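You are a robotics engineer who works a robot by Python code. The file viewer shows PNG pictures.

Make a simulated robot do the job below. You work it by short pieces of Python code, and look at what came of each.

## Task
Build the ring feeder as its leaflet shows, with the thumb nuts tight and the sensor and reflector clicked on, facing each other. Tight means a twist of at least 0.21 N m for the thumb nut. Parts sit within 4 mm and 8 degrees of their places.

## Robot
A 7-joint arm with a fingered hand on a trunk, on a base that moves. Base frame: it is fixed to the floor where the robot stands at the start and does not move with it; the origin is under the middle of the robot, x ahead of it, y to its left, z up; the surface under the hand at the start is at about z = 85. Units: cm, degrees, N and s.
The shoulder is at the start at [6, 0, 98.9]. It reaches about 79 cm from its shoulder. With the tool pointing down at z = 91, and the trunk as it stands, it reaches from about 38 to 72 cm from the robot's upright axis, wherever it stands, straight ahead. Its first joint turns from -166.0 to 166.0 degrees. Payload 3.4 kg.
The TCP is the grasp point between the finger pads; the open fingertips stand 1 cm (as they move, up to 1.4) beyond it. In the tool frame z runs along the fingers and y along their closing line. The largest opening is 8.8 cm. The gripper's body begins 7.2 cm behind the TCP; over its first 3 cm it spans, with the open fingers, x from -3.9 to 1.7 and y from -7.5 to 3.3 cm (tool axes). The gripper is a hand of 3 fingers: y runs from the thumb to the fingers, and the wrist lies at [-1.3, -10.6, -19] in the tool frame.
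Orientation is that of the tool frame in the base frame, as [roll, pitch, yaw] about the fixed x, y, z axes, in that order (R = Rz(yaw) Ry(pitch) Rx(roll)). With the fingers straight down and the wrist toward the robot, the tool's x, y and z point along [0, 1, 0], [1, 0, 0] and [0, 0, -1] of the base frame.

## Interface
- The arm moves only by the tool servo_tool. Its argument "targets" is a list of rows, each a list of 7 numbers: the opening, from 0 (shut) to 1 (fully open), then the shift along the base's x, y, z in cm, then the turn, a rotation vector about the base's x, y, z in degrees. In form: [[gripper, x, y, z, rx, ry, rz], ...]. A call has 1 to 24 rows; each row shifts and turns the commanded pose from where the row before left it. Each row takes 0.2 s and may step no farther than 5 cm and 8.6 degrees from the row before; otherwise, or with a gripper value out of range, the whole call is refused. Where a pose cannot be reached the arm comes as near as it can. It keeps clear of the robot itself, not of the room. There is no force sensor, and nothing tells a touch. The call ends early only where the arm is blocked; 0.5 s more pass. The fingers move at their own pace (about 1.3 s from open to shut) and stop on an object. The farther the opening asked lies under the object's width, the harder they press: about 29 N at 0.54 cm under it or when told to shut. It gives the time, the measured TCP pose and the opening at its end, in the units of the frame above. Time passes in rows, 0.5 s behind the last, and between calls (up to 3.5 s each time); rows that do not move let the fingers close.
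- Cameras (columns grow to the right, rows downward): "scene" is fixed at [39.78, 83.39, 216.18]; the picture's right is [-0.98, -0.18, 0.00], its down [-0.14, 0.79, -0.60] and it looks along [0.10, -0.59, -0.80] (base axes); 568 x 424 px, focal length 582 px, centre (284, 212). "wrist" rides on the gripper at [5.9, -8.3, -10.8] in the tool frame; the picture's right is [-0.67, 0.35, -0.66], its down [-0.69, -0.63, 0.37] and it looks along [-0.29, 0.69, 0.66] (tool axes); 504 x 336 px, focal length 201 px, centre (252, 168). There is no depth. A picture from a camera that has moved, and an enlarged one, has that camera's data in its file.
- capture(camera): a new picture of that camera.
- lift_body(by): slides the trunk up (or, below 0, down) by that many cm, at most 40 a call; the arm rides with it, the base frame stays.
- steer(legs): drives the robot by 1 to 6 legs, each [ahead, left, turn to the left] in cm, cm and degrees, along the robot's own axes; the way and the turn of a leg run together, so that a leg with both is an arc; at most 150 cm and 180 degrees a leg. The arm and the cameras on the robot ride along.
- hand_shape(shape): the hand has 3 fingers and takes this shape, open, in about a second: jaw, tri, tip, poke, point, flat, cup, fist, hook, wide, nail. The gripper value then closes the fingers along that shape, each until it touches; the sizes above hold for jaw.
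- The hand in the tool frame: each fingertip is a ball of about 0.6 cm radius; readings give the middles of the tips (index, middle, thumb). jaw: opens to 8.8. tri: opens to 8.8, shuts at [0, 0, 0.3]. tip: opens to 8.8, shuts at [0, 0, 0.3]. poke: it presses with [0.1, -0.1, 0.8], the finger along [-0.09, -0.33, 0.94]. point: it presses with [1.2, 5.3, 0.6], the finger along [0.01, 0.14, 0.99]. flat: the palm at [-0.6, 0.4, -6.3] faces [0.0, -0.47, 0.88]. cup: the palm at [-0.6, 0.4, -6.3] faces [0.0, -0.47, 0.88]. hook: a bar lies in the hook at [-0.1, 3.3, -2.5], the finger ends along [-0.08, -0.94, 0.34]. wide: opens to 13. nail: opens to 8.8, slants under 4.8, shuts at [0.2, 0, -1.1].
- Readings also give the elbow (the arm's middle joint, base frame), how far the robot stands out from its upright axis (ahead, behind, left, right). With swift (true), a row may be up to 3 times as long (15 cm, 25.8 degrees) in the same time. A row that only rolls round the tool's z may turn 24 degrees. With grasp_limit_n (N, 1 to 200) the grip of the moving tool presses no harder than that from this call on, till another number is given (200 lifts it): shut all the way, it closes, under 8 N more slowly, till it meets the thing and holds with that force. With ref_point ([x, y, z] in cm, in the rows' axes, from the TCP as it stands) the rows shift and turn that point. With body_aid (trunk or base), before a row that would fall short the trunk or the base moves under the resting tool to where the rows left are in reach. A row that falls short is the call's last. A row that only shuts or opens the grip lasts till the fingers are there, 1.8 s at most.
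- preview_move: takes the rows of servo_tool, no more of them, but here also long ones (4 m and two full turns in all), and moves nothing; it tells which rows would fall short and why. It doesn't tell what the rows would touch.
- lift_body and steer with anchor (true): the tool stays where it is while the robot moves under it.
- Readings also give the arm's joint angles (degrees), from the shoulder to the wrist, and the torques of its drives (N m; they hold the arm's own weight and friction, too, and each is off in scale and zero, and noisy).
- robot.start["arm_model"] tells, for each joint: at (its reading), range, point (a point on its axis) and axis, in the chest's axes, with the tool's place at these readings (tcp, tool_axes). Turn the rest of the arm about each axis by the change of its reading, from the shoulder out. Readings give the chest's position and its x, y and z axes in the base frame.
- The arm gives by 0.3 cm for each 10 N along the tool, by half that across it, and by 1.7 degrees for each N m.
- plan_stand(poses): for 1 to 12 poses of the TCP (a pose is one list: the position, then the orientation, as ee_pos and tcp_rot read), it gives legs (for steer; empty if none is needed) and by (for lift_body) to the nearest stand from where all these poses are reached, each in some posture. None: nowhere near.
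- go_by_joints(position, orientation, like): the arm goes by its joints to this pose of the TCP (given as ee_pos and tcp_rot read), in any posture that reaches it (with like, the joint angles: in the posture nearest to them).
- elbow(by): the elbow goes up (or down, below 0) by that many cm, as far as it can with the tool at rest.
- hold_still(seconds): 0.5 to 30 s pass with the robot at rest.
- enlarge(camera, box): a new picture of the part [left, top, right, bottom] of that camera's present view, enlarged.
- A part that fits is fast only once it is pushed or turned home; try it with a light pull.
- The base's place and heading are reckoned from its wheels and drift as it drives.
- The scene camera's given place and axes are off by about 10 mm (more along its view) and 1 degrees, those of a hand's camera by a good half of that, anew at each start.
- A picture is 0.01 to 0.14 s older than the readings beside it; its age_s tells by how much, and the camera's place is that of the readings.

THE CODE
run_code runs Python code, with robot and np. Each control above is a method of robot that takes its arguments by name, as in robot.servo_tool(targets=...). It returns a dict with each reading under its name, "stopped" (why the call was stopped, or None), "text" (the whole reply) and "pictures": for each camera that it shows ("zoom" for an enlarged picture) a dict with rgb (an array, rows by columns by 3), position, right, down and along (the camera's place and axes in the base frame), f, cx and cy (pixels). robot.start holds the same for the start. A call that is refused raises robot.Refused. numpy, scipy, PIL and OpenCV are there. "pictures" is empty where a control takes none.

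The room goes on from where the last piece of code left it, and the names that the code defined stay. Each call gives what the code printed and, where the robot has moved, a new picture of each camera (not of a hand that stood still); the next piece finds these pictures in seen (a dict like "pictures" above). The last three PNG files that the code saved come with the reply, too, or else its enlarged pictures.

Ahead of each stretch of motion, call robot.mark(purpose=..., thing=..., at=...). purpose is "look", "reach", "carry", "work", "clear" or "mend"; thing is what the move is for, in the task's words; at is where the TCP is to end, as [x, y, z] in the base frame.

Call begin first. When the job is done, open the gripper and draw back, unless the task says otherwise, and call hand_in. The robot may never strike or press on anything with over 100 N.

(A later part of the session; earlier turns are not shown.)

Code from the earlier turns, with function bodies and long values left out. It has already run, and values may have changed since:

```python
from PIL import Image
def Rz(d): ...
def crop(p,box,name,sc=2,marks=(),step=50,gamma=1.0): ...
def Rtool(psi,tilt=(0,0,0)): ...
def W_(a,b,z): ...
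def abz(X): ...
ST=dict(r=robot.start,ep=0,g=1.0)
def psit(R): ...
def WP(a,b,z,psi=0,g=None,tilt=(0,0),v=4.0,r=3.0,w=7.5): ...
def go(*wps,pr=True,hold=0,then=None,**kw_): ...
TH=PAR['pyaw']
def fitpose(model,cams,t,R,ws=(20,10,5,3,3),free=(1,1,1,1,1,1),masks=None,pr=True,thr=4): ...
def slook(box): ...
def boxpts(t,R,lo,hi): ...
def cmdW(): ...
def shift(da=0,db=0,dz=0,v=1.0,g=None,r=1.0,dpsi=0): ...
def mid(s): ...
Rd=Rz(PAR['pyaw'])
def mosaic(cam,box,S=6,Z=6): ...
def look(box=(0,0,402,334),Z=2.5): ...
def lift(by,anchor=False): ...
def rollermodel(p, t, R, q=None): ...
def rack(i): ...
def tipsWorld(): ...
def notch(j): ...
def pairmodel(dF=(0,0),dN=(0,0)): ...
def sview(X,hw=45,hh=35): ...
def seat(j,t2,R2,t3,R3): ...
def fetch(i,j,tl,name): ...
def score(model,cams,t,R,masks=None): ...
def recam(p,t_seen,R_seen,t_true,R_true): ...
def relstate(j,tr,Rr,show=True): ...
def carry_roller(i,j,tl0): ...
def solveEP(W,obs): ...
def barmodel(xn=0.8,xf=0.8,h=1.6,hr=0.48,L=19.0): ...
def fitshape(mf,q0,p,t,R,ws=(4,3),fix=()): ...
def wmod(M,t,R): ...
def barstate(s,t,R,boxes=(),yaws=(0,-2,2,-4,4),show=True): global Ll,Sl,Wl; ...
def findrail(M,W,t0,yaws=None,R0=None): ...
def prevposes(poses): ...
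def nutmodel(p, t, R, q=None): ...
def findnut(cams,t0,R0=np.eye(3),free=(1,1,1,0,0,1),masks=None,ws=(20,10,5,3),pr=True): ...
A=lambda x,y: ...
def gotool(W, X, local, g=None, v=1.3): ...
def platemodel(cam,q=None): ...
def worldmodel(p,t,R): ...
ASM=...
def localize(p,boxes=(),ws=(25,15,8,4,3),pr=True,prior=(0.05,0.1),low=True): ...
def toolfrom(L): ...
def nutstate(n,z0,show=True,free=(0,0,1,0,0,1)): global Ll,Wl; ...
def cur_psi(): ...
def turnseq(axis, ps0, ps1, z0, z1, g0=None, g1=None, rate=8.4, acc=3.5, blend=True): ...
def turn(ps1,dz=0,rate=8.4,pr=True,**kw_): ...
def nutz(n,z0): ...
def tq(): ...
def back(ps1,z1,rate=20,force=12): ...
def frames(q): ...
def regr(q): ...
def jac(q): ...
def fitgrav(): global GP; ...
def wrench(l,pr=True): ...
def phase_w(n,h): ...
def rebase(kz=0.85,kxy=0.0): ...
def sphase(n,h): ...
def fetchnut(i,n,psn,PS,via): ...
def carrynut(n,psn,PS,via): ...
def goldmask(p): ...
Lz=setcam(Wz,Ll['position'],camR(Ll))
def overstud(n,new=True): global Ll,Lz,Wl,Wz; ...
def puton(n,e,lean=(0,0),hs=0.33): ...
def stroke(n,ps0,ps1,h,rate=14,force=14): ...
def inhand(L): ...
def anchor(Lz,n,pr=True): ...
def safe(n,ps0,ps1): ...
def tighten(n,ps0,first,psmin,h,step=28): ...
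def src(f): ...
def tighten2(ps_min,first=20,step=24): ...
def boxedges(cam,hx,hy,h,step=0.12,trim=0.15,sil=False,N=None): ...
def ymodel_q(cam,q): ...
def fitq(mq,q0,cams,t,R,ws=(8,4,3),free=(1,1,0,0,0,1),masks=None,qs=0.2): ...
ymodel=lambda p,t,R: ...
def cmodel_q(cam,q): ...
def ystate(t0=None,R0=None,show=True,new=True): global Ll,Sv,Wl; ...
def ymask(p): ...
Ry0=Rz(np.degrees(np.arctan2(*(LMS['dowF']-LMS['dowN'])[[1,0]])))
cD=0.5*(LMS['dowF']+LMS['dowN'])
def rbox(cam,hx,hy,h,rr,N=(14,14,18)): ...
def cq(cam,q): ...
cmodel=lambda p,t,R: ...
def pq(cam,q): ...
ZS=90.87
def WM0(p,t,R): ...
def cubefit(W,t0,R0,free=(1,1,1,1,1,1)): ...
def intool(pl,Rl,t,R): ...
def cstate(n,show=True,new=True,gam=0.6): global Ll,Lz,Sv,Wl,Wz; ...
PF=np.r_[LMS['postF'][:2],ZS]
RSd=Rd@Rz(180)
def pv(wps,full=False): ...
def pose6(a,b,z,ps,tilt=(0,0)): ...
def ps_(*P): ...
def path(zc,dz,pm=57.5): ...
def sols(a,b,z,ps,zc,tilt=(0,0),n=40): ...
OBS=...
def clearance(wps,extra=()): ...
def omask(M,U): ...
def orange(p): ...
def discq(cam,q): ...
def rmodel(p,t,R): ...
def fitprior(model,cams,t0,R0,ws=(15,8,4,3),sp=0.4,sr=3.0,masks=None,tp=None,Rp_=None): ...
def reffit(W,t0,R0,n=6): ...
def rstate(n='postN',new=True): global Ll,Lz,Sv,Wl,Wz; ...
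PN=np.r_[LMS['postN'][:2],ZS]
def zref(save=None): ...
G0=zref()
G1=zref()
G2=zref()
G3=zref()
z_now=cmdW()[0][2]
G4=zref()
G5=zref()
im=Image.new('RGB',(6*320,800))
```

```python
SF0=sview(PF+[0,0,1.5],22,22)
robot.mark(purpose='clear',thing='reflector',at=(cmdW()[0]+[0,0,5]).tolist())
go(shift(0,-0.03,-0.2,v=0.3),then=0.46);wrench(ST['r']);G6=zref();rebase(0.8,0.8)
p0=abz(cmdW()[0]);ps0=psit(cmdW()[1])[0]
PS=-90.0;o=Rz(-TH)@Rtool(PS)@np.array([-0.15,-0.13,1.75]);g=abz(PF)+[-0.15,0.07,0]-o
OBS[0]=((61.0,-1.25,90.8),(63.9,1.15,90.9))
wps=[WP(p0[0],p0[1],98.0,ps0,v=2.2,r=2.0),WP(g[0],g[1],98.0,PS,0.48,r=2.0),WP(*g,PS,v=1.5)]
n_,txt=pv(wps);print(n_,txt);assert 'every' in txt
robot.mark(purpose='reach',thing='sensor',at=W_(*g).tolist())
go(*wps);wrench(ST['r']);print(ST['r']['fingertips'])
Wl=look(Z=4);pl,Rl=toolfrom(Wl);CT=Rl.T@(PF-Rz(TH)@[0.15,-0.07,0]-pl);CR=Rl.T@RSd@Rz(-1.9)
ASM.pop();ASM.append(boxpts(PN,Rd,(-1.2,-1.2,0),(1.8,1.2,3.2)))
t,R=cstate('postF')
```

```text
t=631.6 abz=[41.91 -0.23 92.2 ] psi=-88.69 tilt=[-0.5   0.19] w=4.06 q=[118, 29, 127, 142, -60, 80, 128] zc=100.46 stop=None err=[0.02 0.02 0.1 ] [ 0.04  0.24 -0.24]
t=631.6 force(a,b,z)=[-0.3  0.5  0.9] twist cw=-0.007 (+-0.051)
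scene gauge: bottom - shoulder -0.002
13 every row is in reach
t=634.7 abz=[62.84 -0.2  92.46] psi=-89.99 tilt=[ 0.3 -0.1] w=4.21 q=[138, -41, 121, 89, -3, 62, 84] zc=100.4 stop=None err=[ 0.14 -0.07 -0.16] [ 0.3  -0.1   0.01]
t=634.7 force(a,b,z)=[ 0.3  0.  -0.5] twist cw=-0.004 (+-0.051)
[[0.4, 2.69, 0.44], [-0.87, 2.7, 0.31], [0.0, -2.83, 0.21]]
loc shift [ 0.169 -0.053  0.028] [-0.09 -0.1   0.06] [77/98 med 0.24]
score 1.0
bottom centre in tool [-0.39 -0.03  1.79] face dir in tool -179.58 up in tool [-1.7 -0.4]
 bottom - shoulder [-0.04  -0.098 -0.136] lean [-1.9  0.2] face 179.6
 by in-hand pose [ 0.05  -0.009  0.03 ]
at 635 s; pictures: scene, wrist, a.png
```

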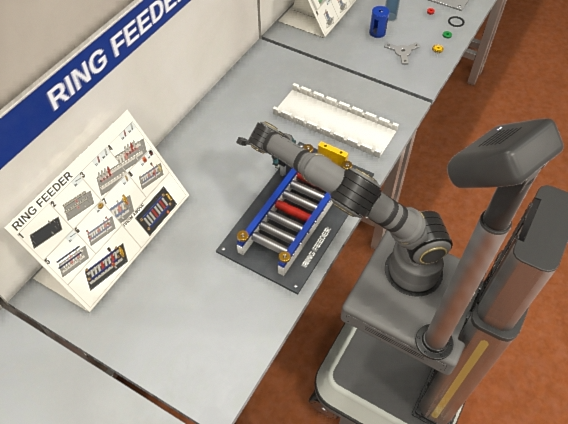

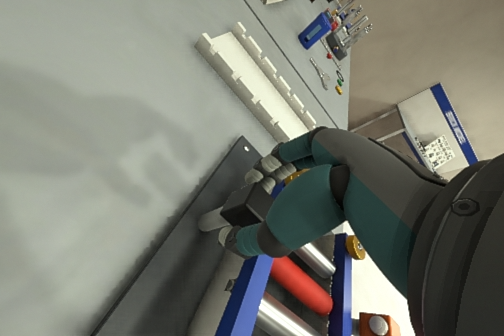

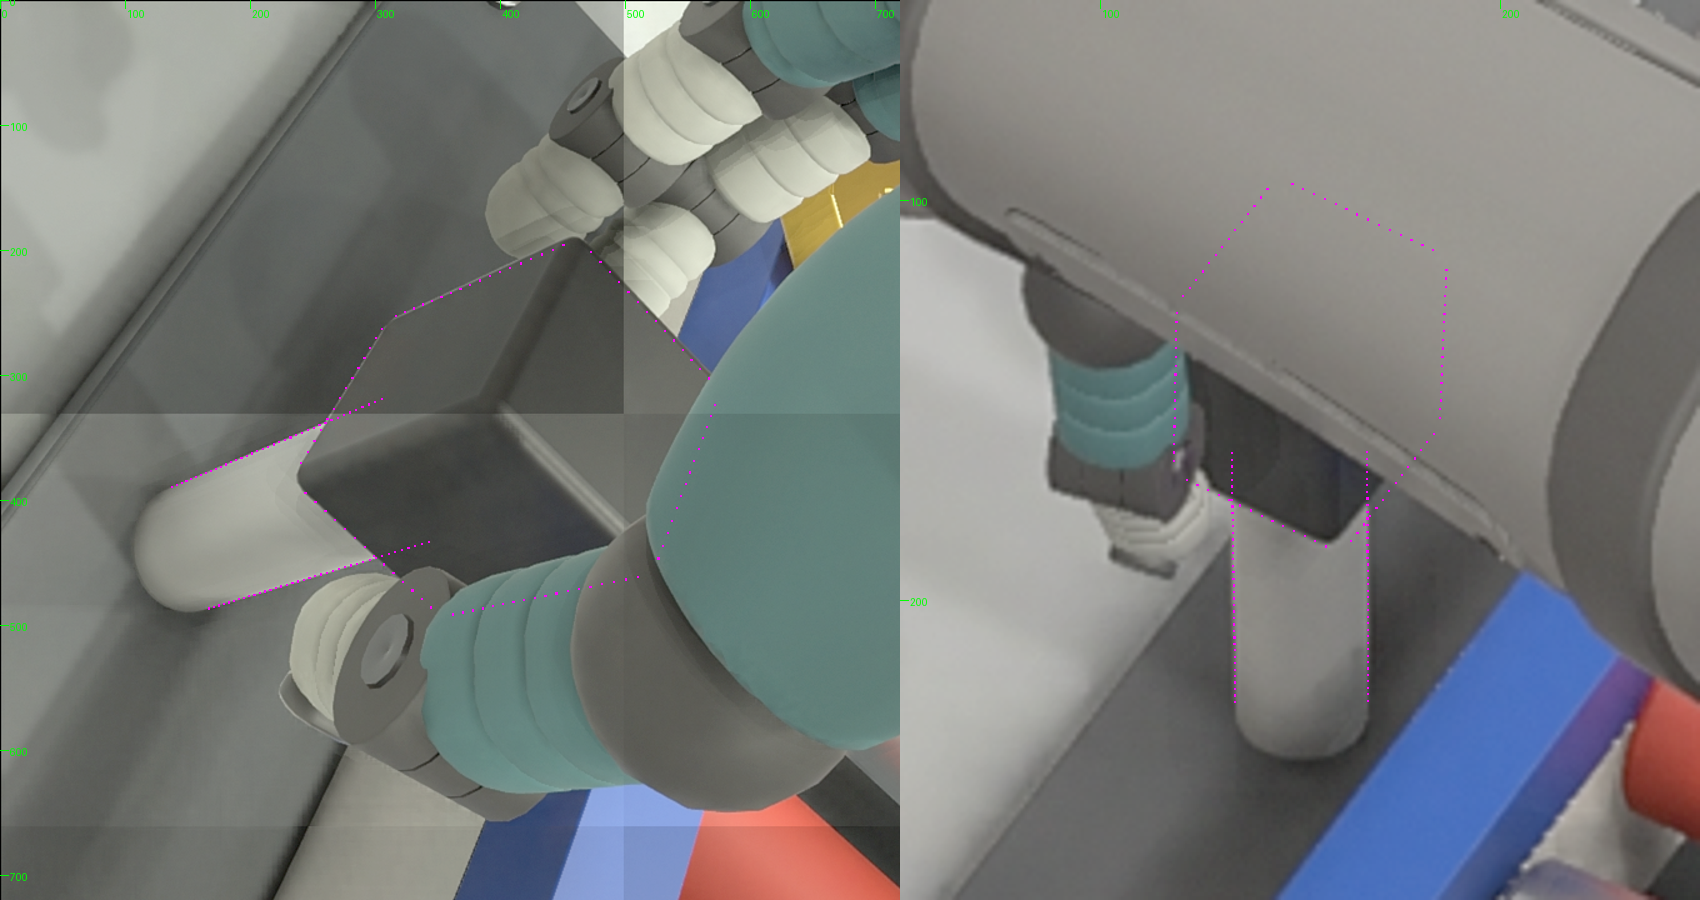

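```python
def sgauge():
    S=sview(PF+[0,0,0.5],20,20)
    mk=lambda M,U:(M[:,2]<0.4)&(((M[:,0]>1.0)&(M[:,1]<-0.45))|((M[:,0]>0.3)&(M[:,1]<-1.0)))
    out=[]
    for k in range(3):
        if k: S=sview(PF+[0,0,0.5],20,20)
        t,R=fitpose(cmodel,[S],PF+[0,0,0.05],RSd,ws=(9,6,3),free=(0,0,1,0,0,0),masks=[mk],pr=False);out.append(t[2]-ZS)
    print('scene gauge: sensor bottom - shoulder',np.round(out,3));return S
H0=sgauge()
robot.mark(purpose='reach',thing='sensor',at=(cmdW()[0]+Rz(TH)@[-0.15,0.04,0]).tolist())
go(shift(-0.15,0.04,0,v=0.3),then=0.0,hold=1,grasp_limit_n=10);wrench(ST['r']);print(ST['r']['fingertips'])
H1=sgauge();t,R=cstate('postF');zs0=toolfrom(Lz)[0][2]-cmdW()[0][2];print('true hand z - cmd z',zs0)
im=Image.new('RGB',(1280,640))
for i,G in enumerate((H0,H1)): im.paste(crop(G,(90,100,170,180),None,sc=8,step=10),(640*i,0))
im.save('b.png')
```

```text
scene gauge: sensor bottom - shoulder [0.011 0.011 0.011]
t=636.9 abz=[62.76 -0.11 92.57] psi=-89.99 tilt=[ 0.2 -0.2] w=1.91 q=[137, -40, 121, 90, -3, 61, 84] zc=100.4 stop=None err=[ 0.21 -0.02 -0.05] [ 0.2  -0.2   0.01]
t=636.9 force(a,b,z)=[-0.9  2.9  0.3] twist cw=-0.022 (+-0.051)
[[0.56, 1.52, 0.45], [-0.91, 1.53, 0.32], [-0.01, -1.76, 0.15]]
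scene gauge: sensor bottom - shoulder [0.01 0.01 0.01]
loc shift [ 0.192 -0.042  0.001] [-0.05 -0.12  0.06] [81/102 med 0.23]
score 1.0
bottom centre in tool [-0.29 -0.08  1.79] face dir in tool -179.17 up in tool [-0.5  0.6]
 bottom - shoulder [-0.036 -0.062 -0.094] lean [-0.8 -0.7] face 179.2
 by in-hand pose [-0.042 -0.03   0.066]
true hand z - cmd z -0.055590196492076416
at 637 s; pictures: scene, wrist, a.png, b.png
```

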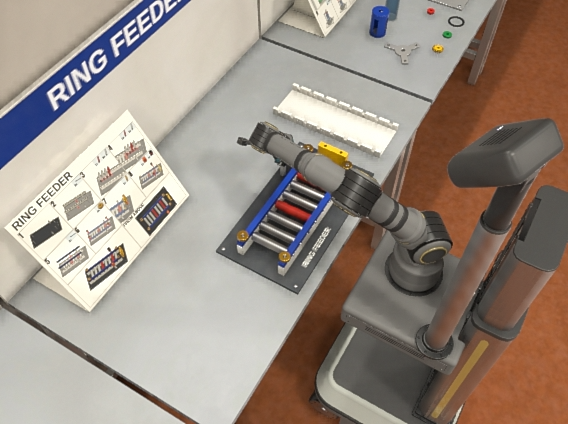

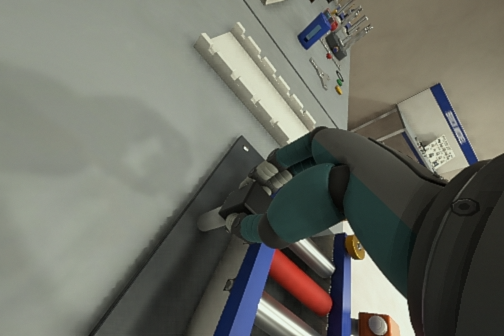

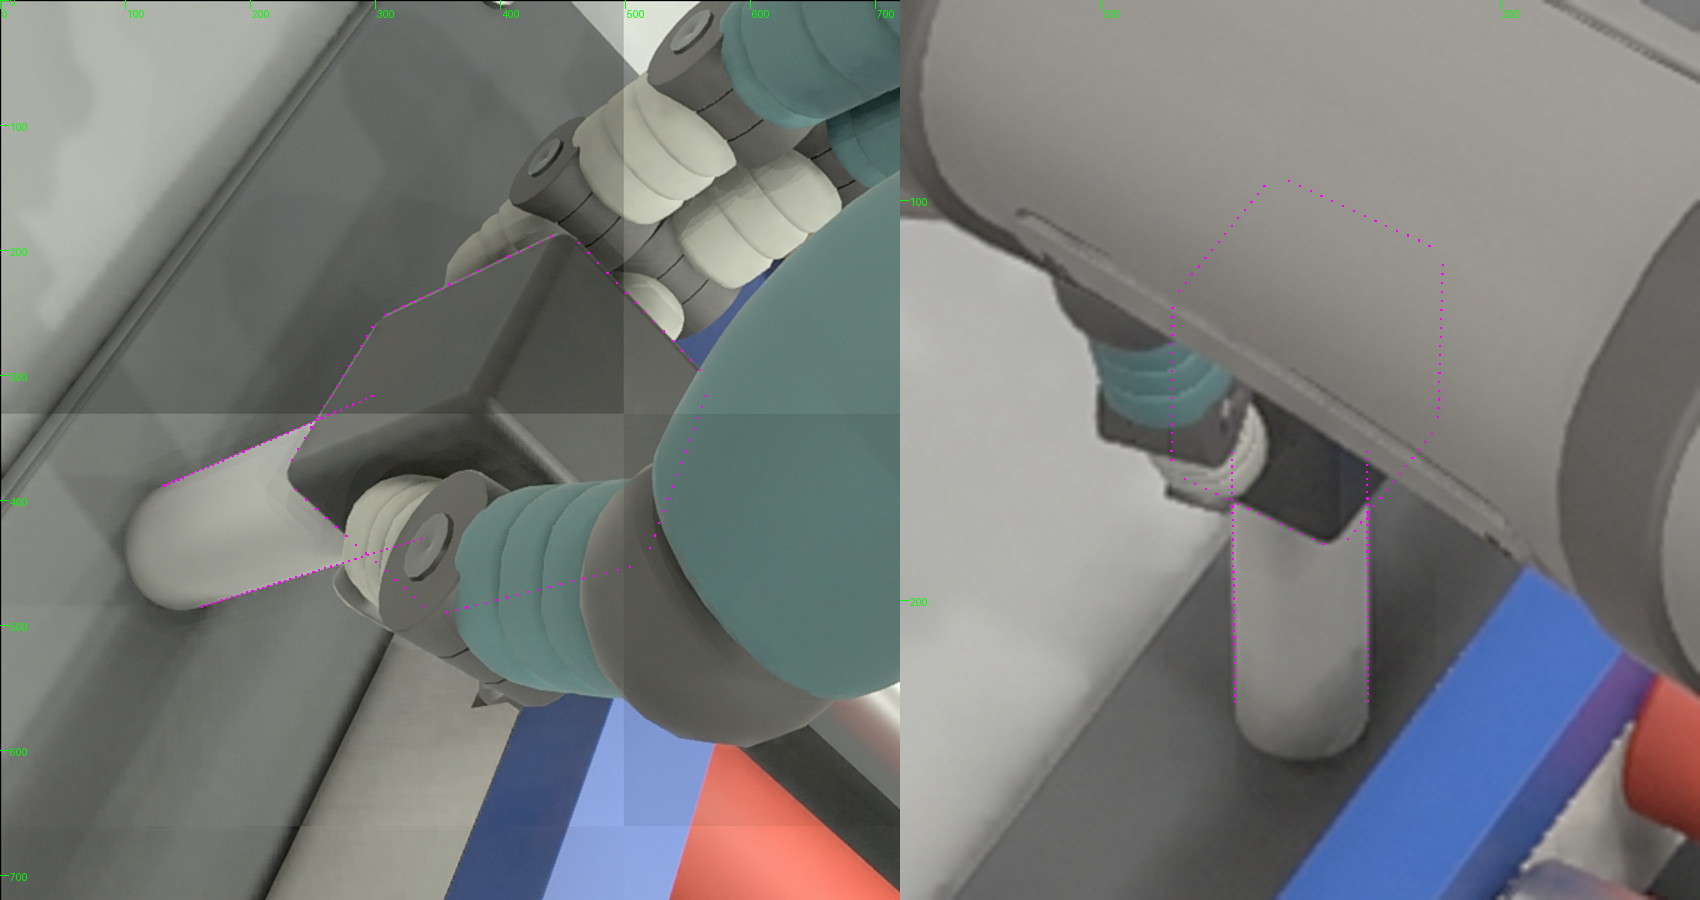

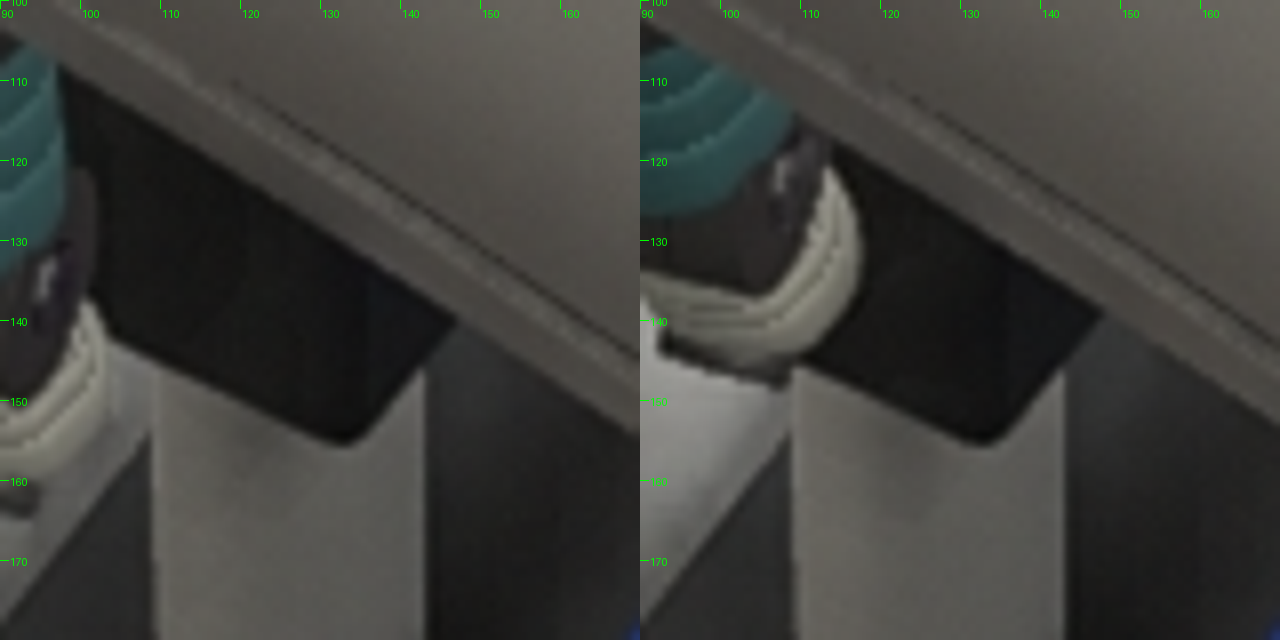

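```python
robot.mark(purpose='work',thing='sensor',at=(cmdW()[0]+[0,0,0.15]).tolist())
go(shift(0,-0.04,0.15,v=0.15));wrench(ST['r']);print(ST['r']['fingertips'])
H2=sgauge();t,R=cstate('postF',show=False);print('true hand z - cmd z',toolfrom(Lz)[0][2]-cmdW()[0][2])
im=Image.new('RGB',(1280,640))
for i,G in enumerate((H1,H2)): im.paste(crop(G,(90,100,170,180),None,sc=8,step=10),(640*i,0))
im.save('b.png')
```

```text
t=637.8 abz=[62.73 -0.12 92.62] psi=-89.99 tilt=[ 0.3 -0.2] w=1.89 q=[137, -40, 121, 90, -3, 62, 84] zc=100.39 stop=None err=[ 0.18  0.01 -0.15] [ 0.3  -0.2   0.01]
t=637.8 force(a,b,z)=[-1.9  4.4  4.1] twist cw=0.041 (+-0.051)
[[0.56, 1.52, 0.45], [-0.91, 1.53, 0.32], [0.12, -1.69, 0.15]]
scene gauge: sensor bottom - shoulder [0.011 0.01  0.01 ]
loc shift [ 0.194 -0.046  0.004] [-0.06 -0.12  0.05] [82/105 med 0.23]
score 1.0
bottom centre in tool [-0.24 -0.14  1.76] face dir in tool -179.11 up in tool [-0.8  0.8]
 bottom - shoulder [-0.008 -0.016 -0.016] lean [-1.  -0.9] face 179.1
 by in-hand pose [-0.069 -0.04   0.115]
true hand z - cmd z -0.1568602814647022
at 638 s; pictures: scene, wrist, b.png
```

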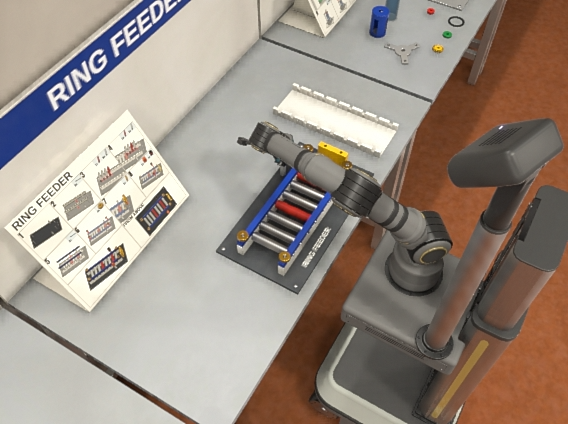

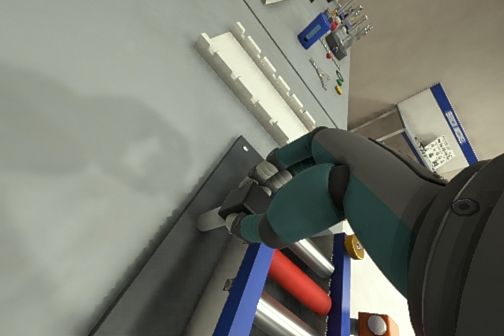

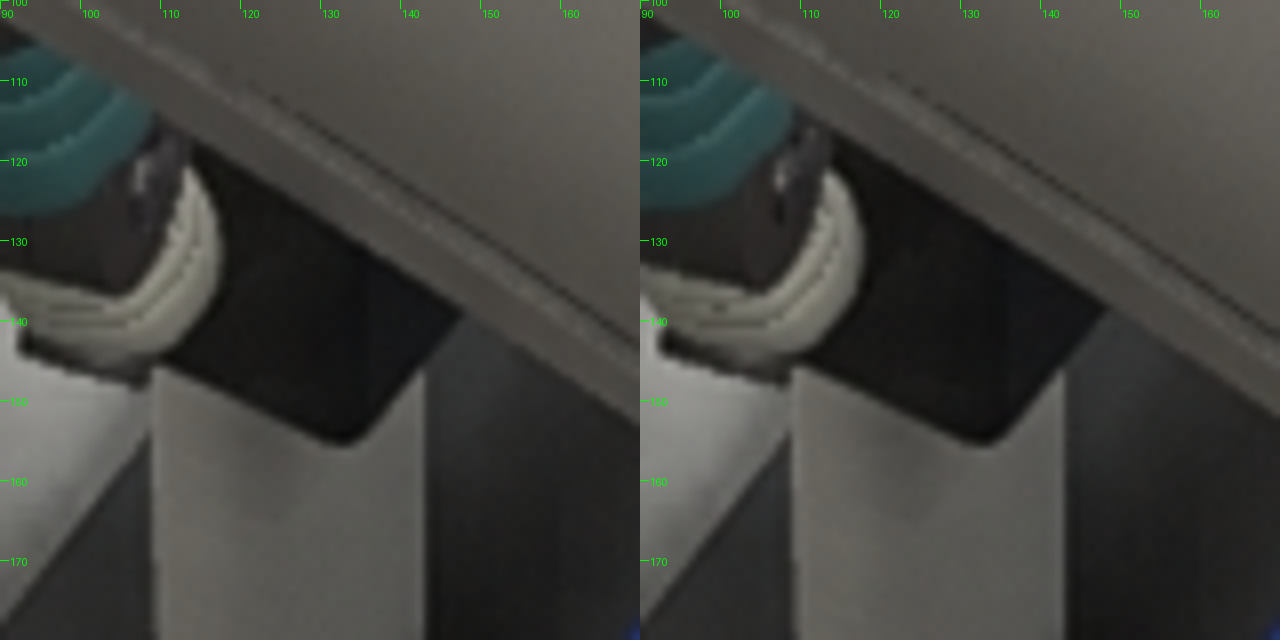

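```python
p0=abz(cmdW()[0])
robot.mark(purpose='clear',thing='sensor',at=W_(50,-8,108).tolist())
go(shift(0,-0.03,-0.26,v=0.3),then=0.5);wrench(ST['r']);H3=sgauge();rebase(0.8,0.8)
p0=abz(cmdW()[0]);ps0=psit(cmdW()[1])[0]
wps=[WP(p0[0],p0[1],100.0,ps0,v=2.2,r=3.0),WP(50,-8,108,-60,0.8,v=3.5)]
n_,txt=pv(wps);print(n_,txt);assert 'every' in txt
go(*wps)
SFIN=slook([205,128,385,302]);crop(SFIN,(0,0,1080,1044),'a.png',sc=1.3,step=200)
```

```text
t=639.9 abz=[ 6.276e+01 -7.000e-02  9.244e+01] psi=-89.99 tilt=[ 0.3 -0.2] w=4.28 q=[137, -40, 121, 90, -3, 61, 84] zc=100.4 stop=None err=[ 0.21  0.08 -0.07] [ 0.3  -0.2   0.01]
t=639.9 force(a,b,z)=[-0.3  0.1  0.6] twist cw=-0.067 (+-0.051)
scene gauge: sensor bottom - shoulder [0.011 0.01  0.01 ]
11 every row is in reach
t=643.3 abz=[ 49.93  -7.94 108.04] psi=-60.29 tilt=[-0.1   0.17] w=7.01 q=[124, 33, 127, 110, -61, 78, 71] zc=100.52 stop=None err=[-0.07  0.06  0.04] [-0.1   0.17 -0.29]
at 643 s; pictures: scene, wrist, a.png
```

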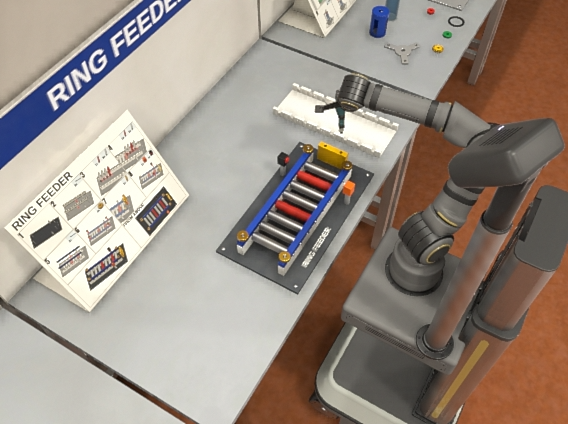

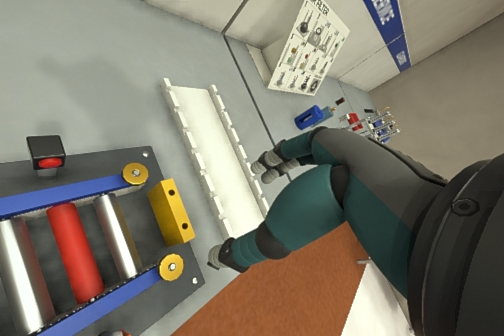

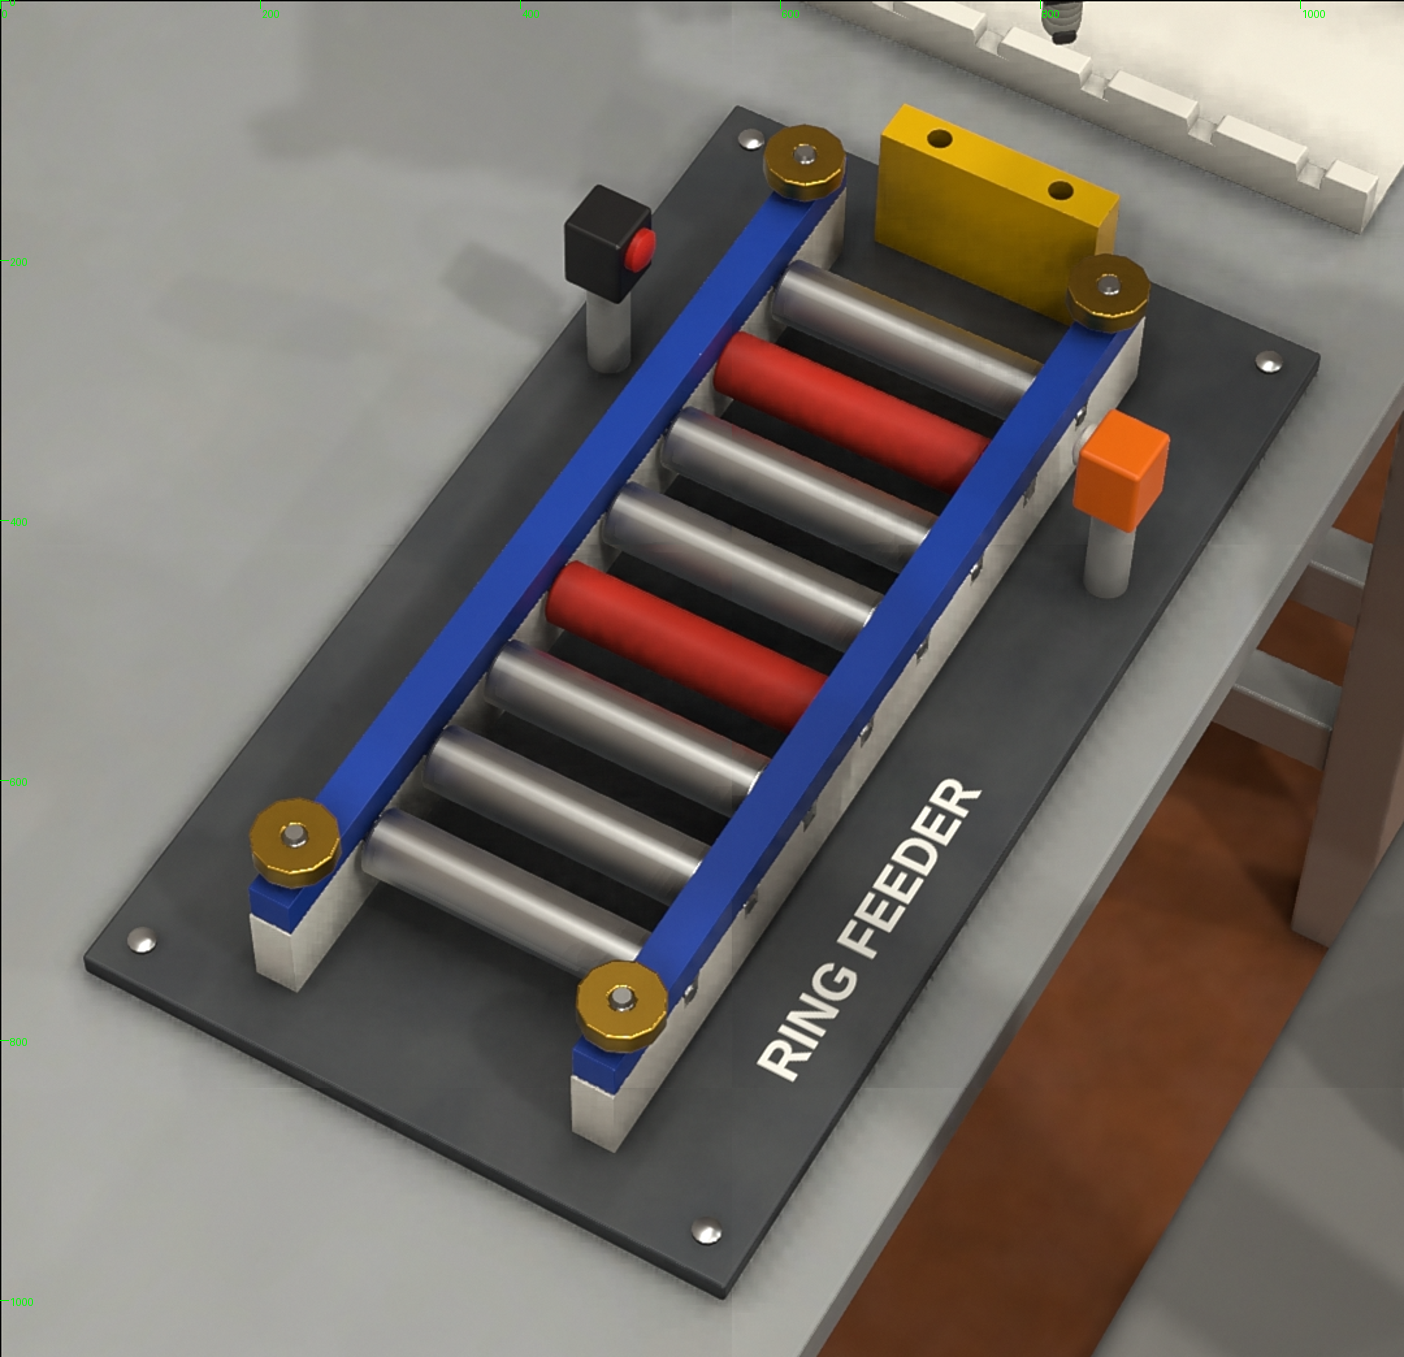

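```python
for n in ('FL','NL','FR','NR'): print(n,end=' ');nutz(n,92.835-0.19)
zref();sgauge()
Sv=sview(cD,40,32);print('stop',end=' ');fitpose(ymodel,[Sv],np.r_[cD[:2],86.1],Ry0,ws=(5,3),free=(1,0,1,0,0,1),masks=[ymask(Sv)])
Sv=sview(PF+[0,0,1.5],22,22);print('sensor',end=' ');fitpose(cmodel,[Sv],PF,RSd,ws=(5,3),free=(1,0,1,0,0,1))
Sv=sview(PN+[0,0,1.5],22,22);print('reflector',end=' ');fitpose(cmodel,[Sv],PN,Rd,ws=(5,3),free=(1,0,1,0,0,1))
a0=robot.start['pictures']['scene']['rgb'];a1=robot.capture(camera='scene')['pictures']['scene']['rgb']
im=Image.new('RGB',(2*852,636));im.paste(Image.fromarray(a0).resize((852,636),Image.BICUBIC),(0,0));im.paste(Image.fromarray(a1).resize((852,636),Image.BICUBIC),(852,0));im.save('a.png')
```

```text
FL scene: top above tip -0.200 score [0.84] phase 29.8
NL scene: top above tip -0.251 score [0.78] phase 9.2
FR scene: top above tip -0.152 score [0.82] phase 27.7
NR scene: top above tip -0.163 score [0.72] phase 21.9
scene gauge: bottom - shoulder -0.001
scene gauge: sensor bottom - shoulder [0.009 0.009 0.009]
stop fit [ 52.409 -10.867  86.137] rot(a,b,z) [ 0.    0.   -0.39]  [272/309 med 0.11]
sensor fit [ 6.2688e+01 -6.5000e-02  9.0877e+01] rot(a,b,z) [  0.     0.   179.17]  [82/92 med 0.28]
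reflector fit [ 4.2078e+01 -6.0000e-02  9.0877e+01] rot(a,b,z) [ 0.    0.   -2.18]  [90/92 med 0.08]
at 643 s; pictures: a.png
```

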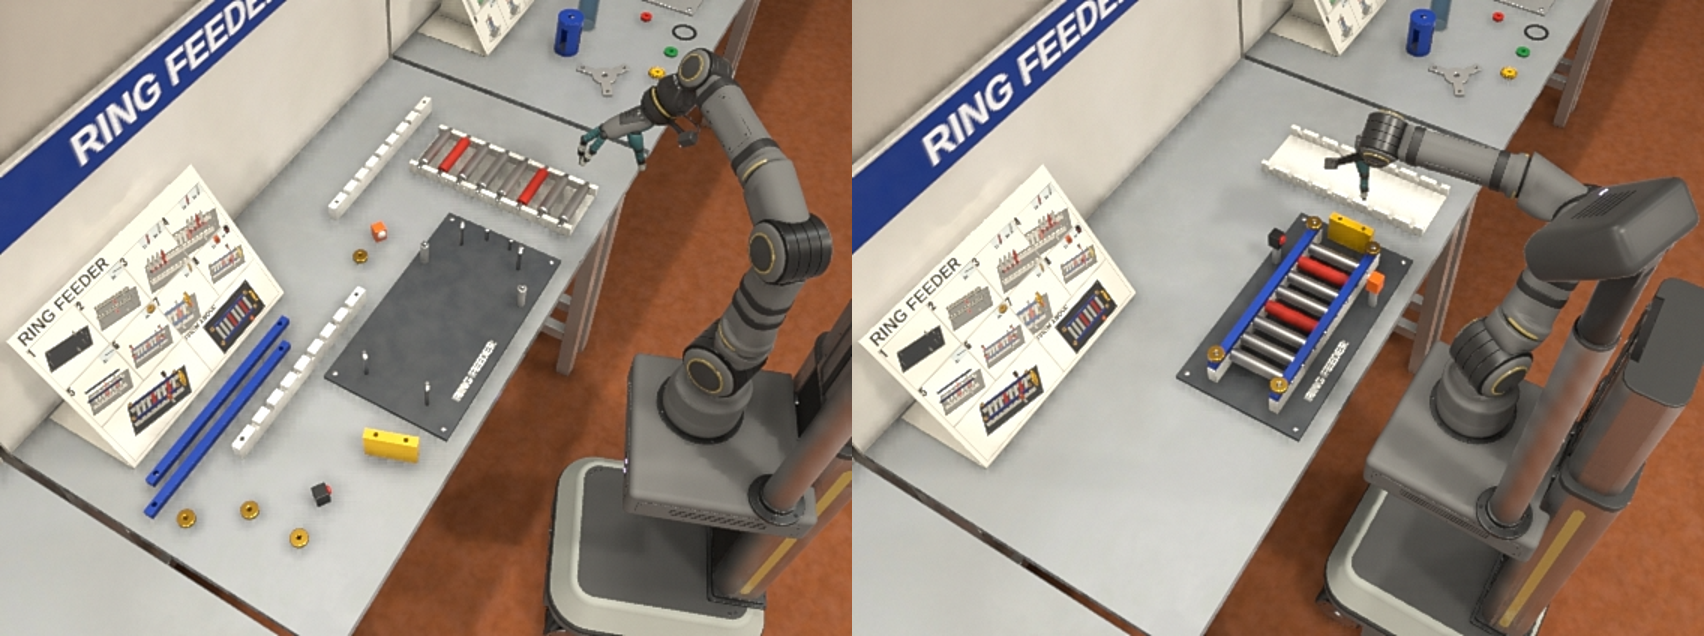

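Request:
hand_in()

```text
Handed in.
```

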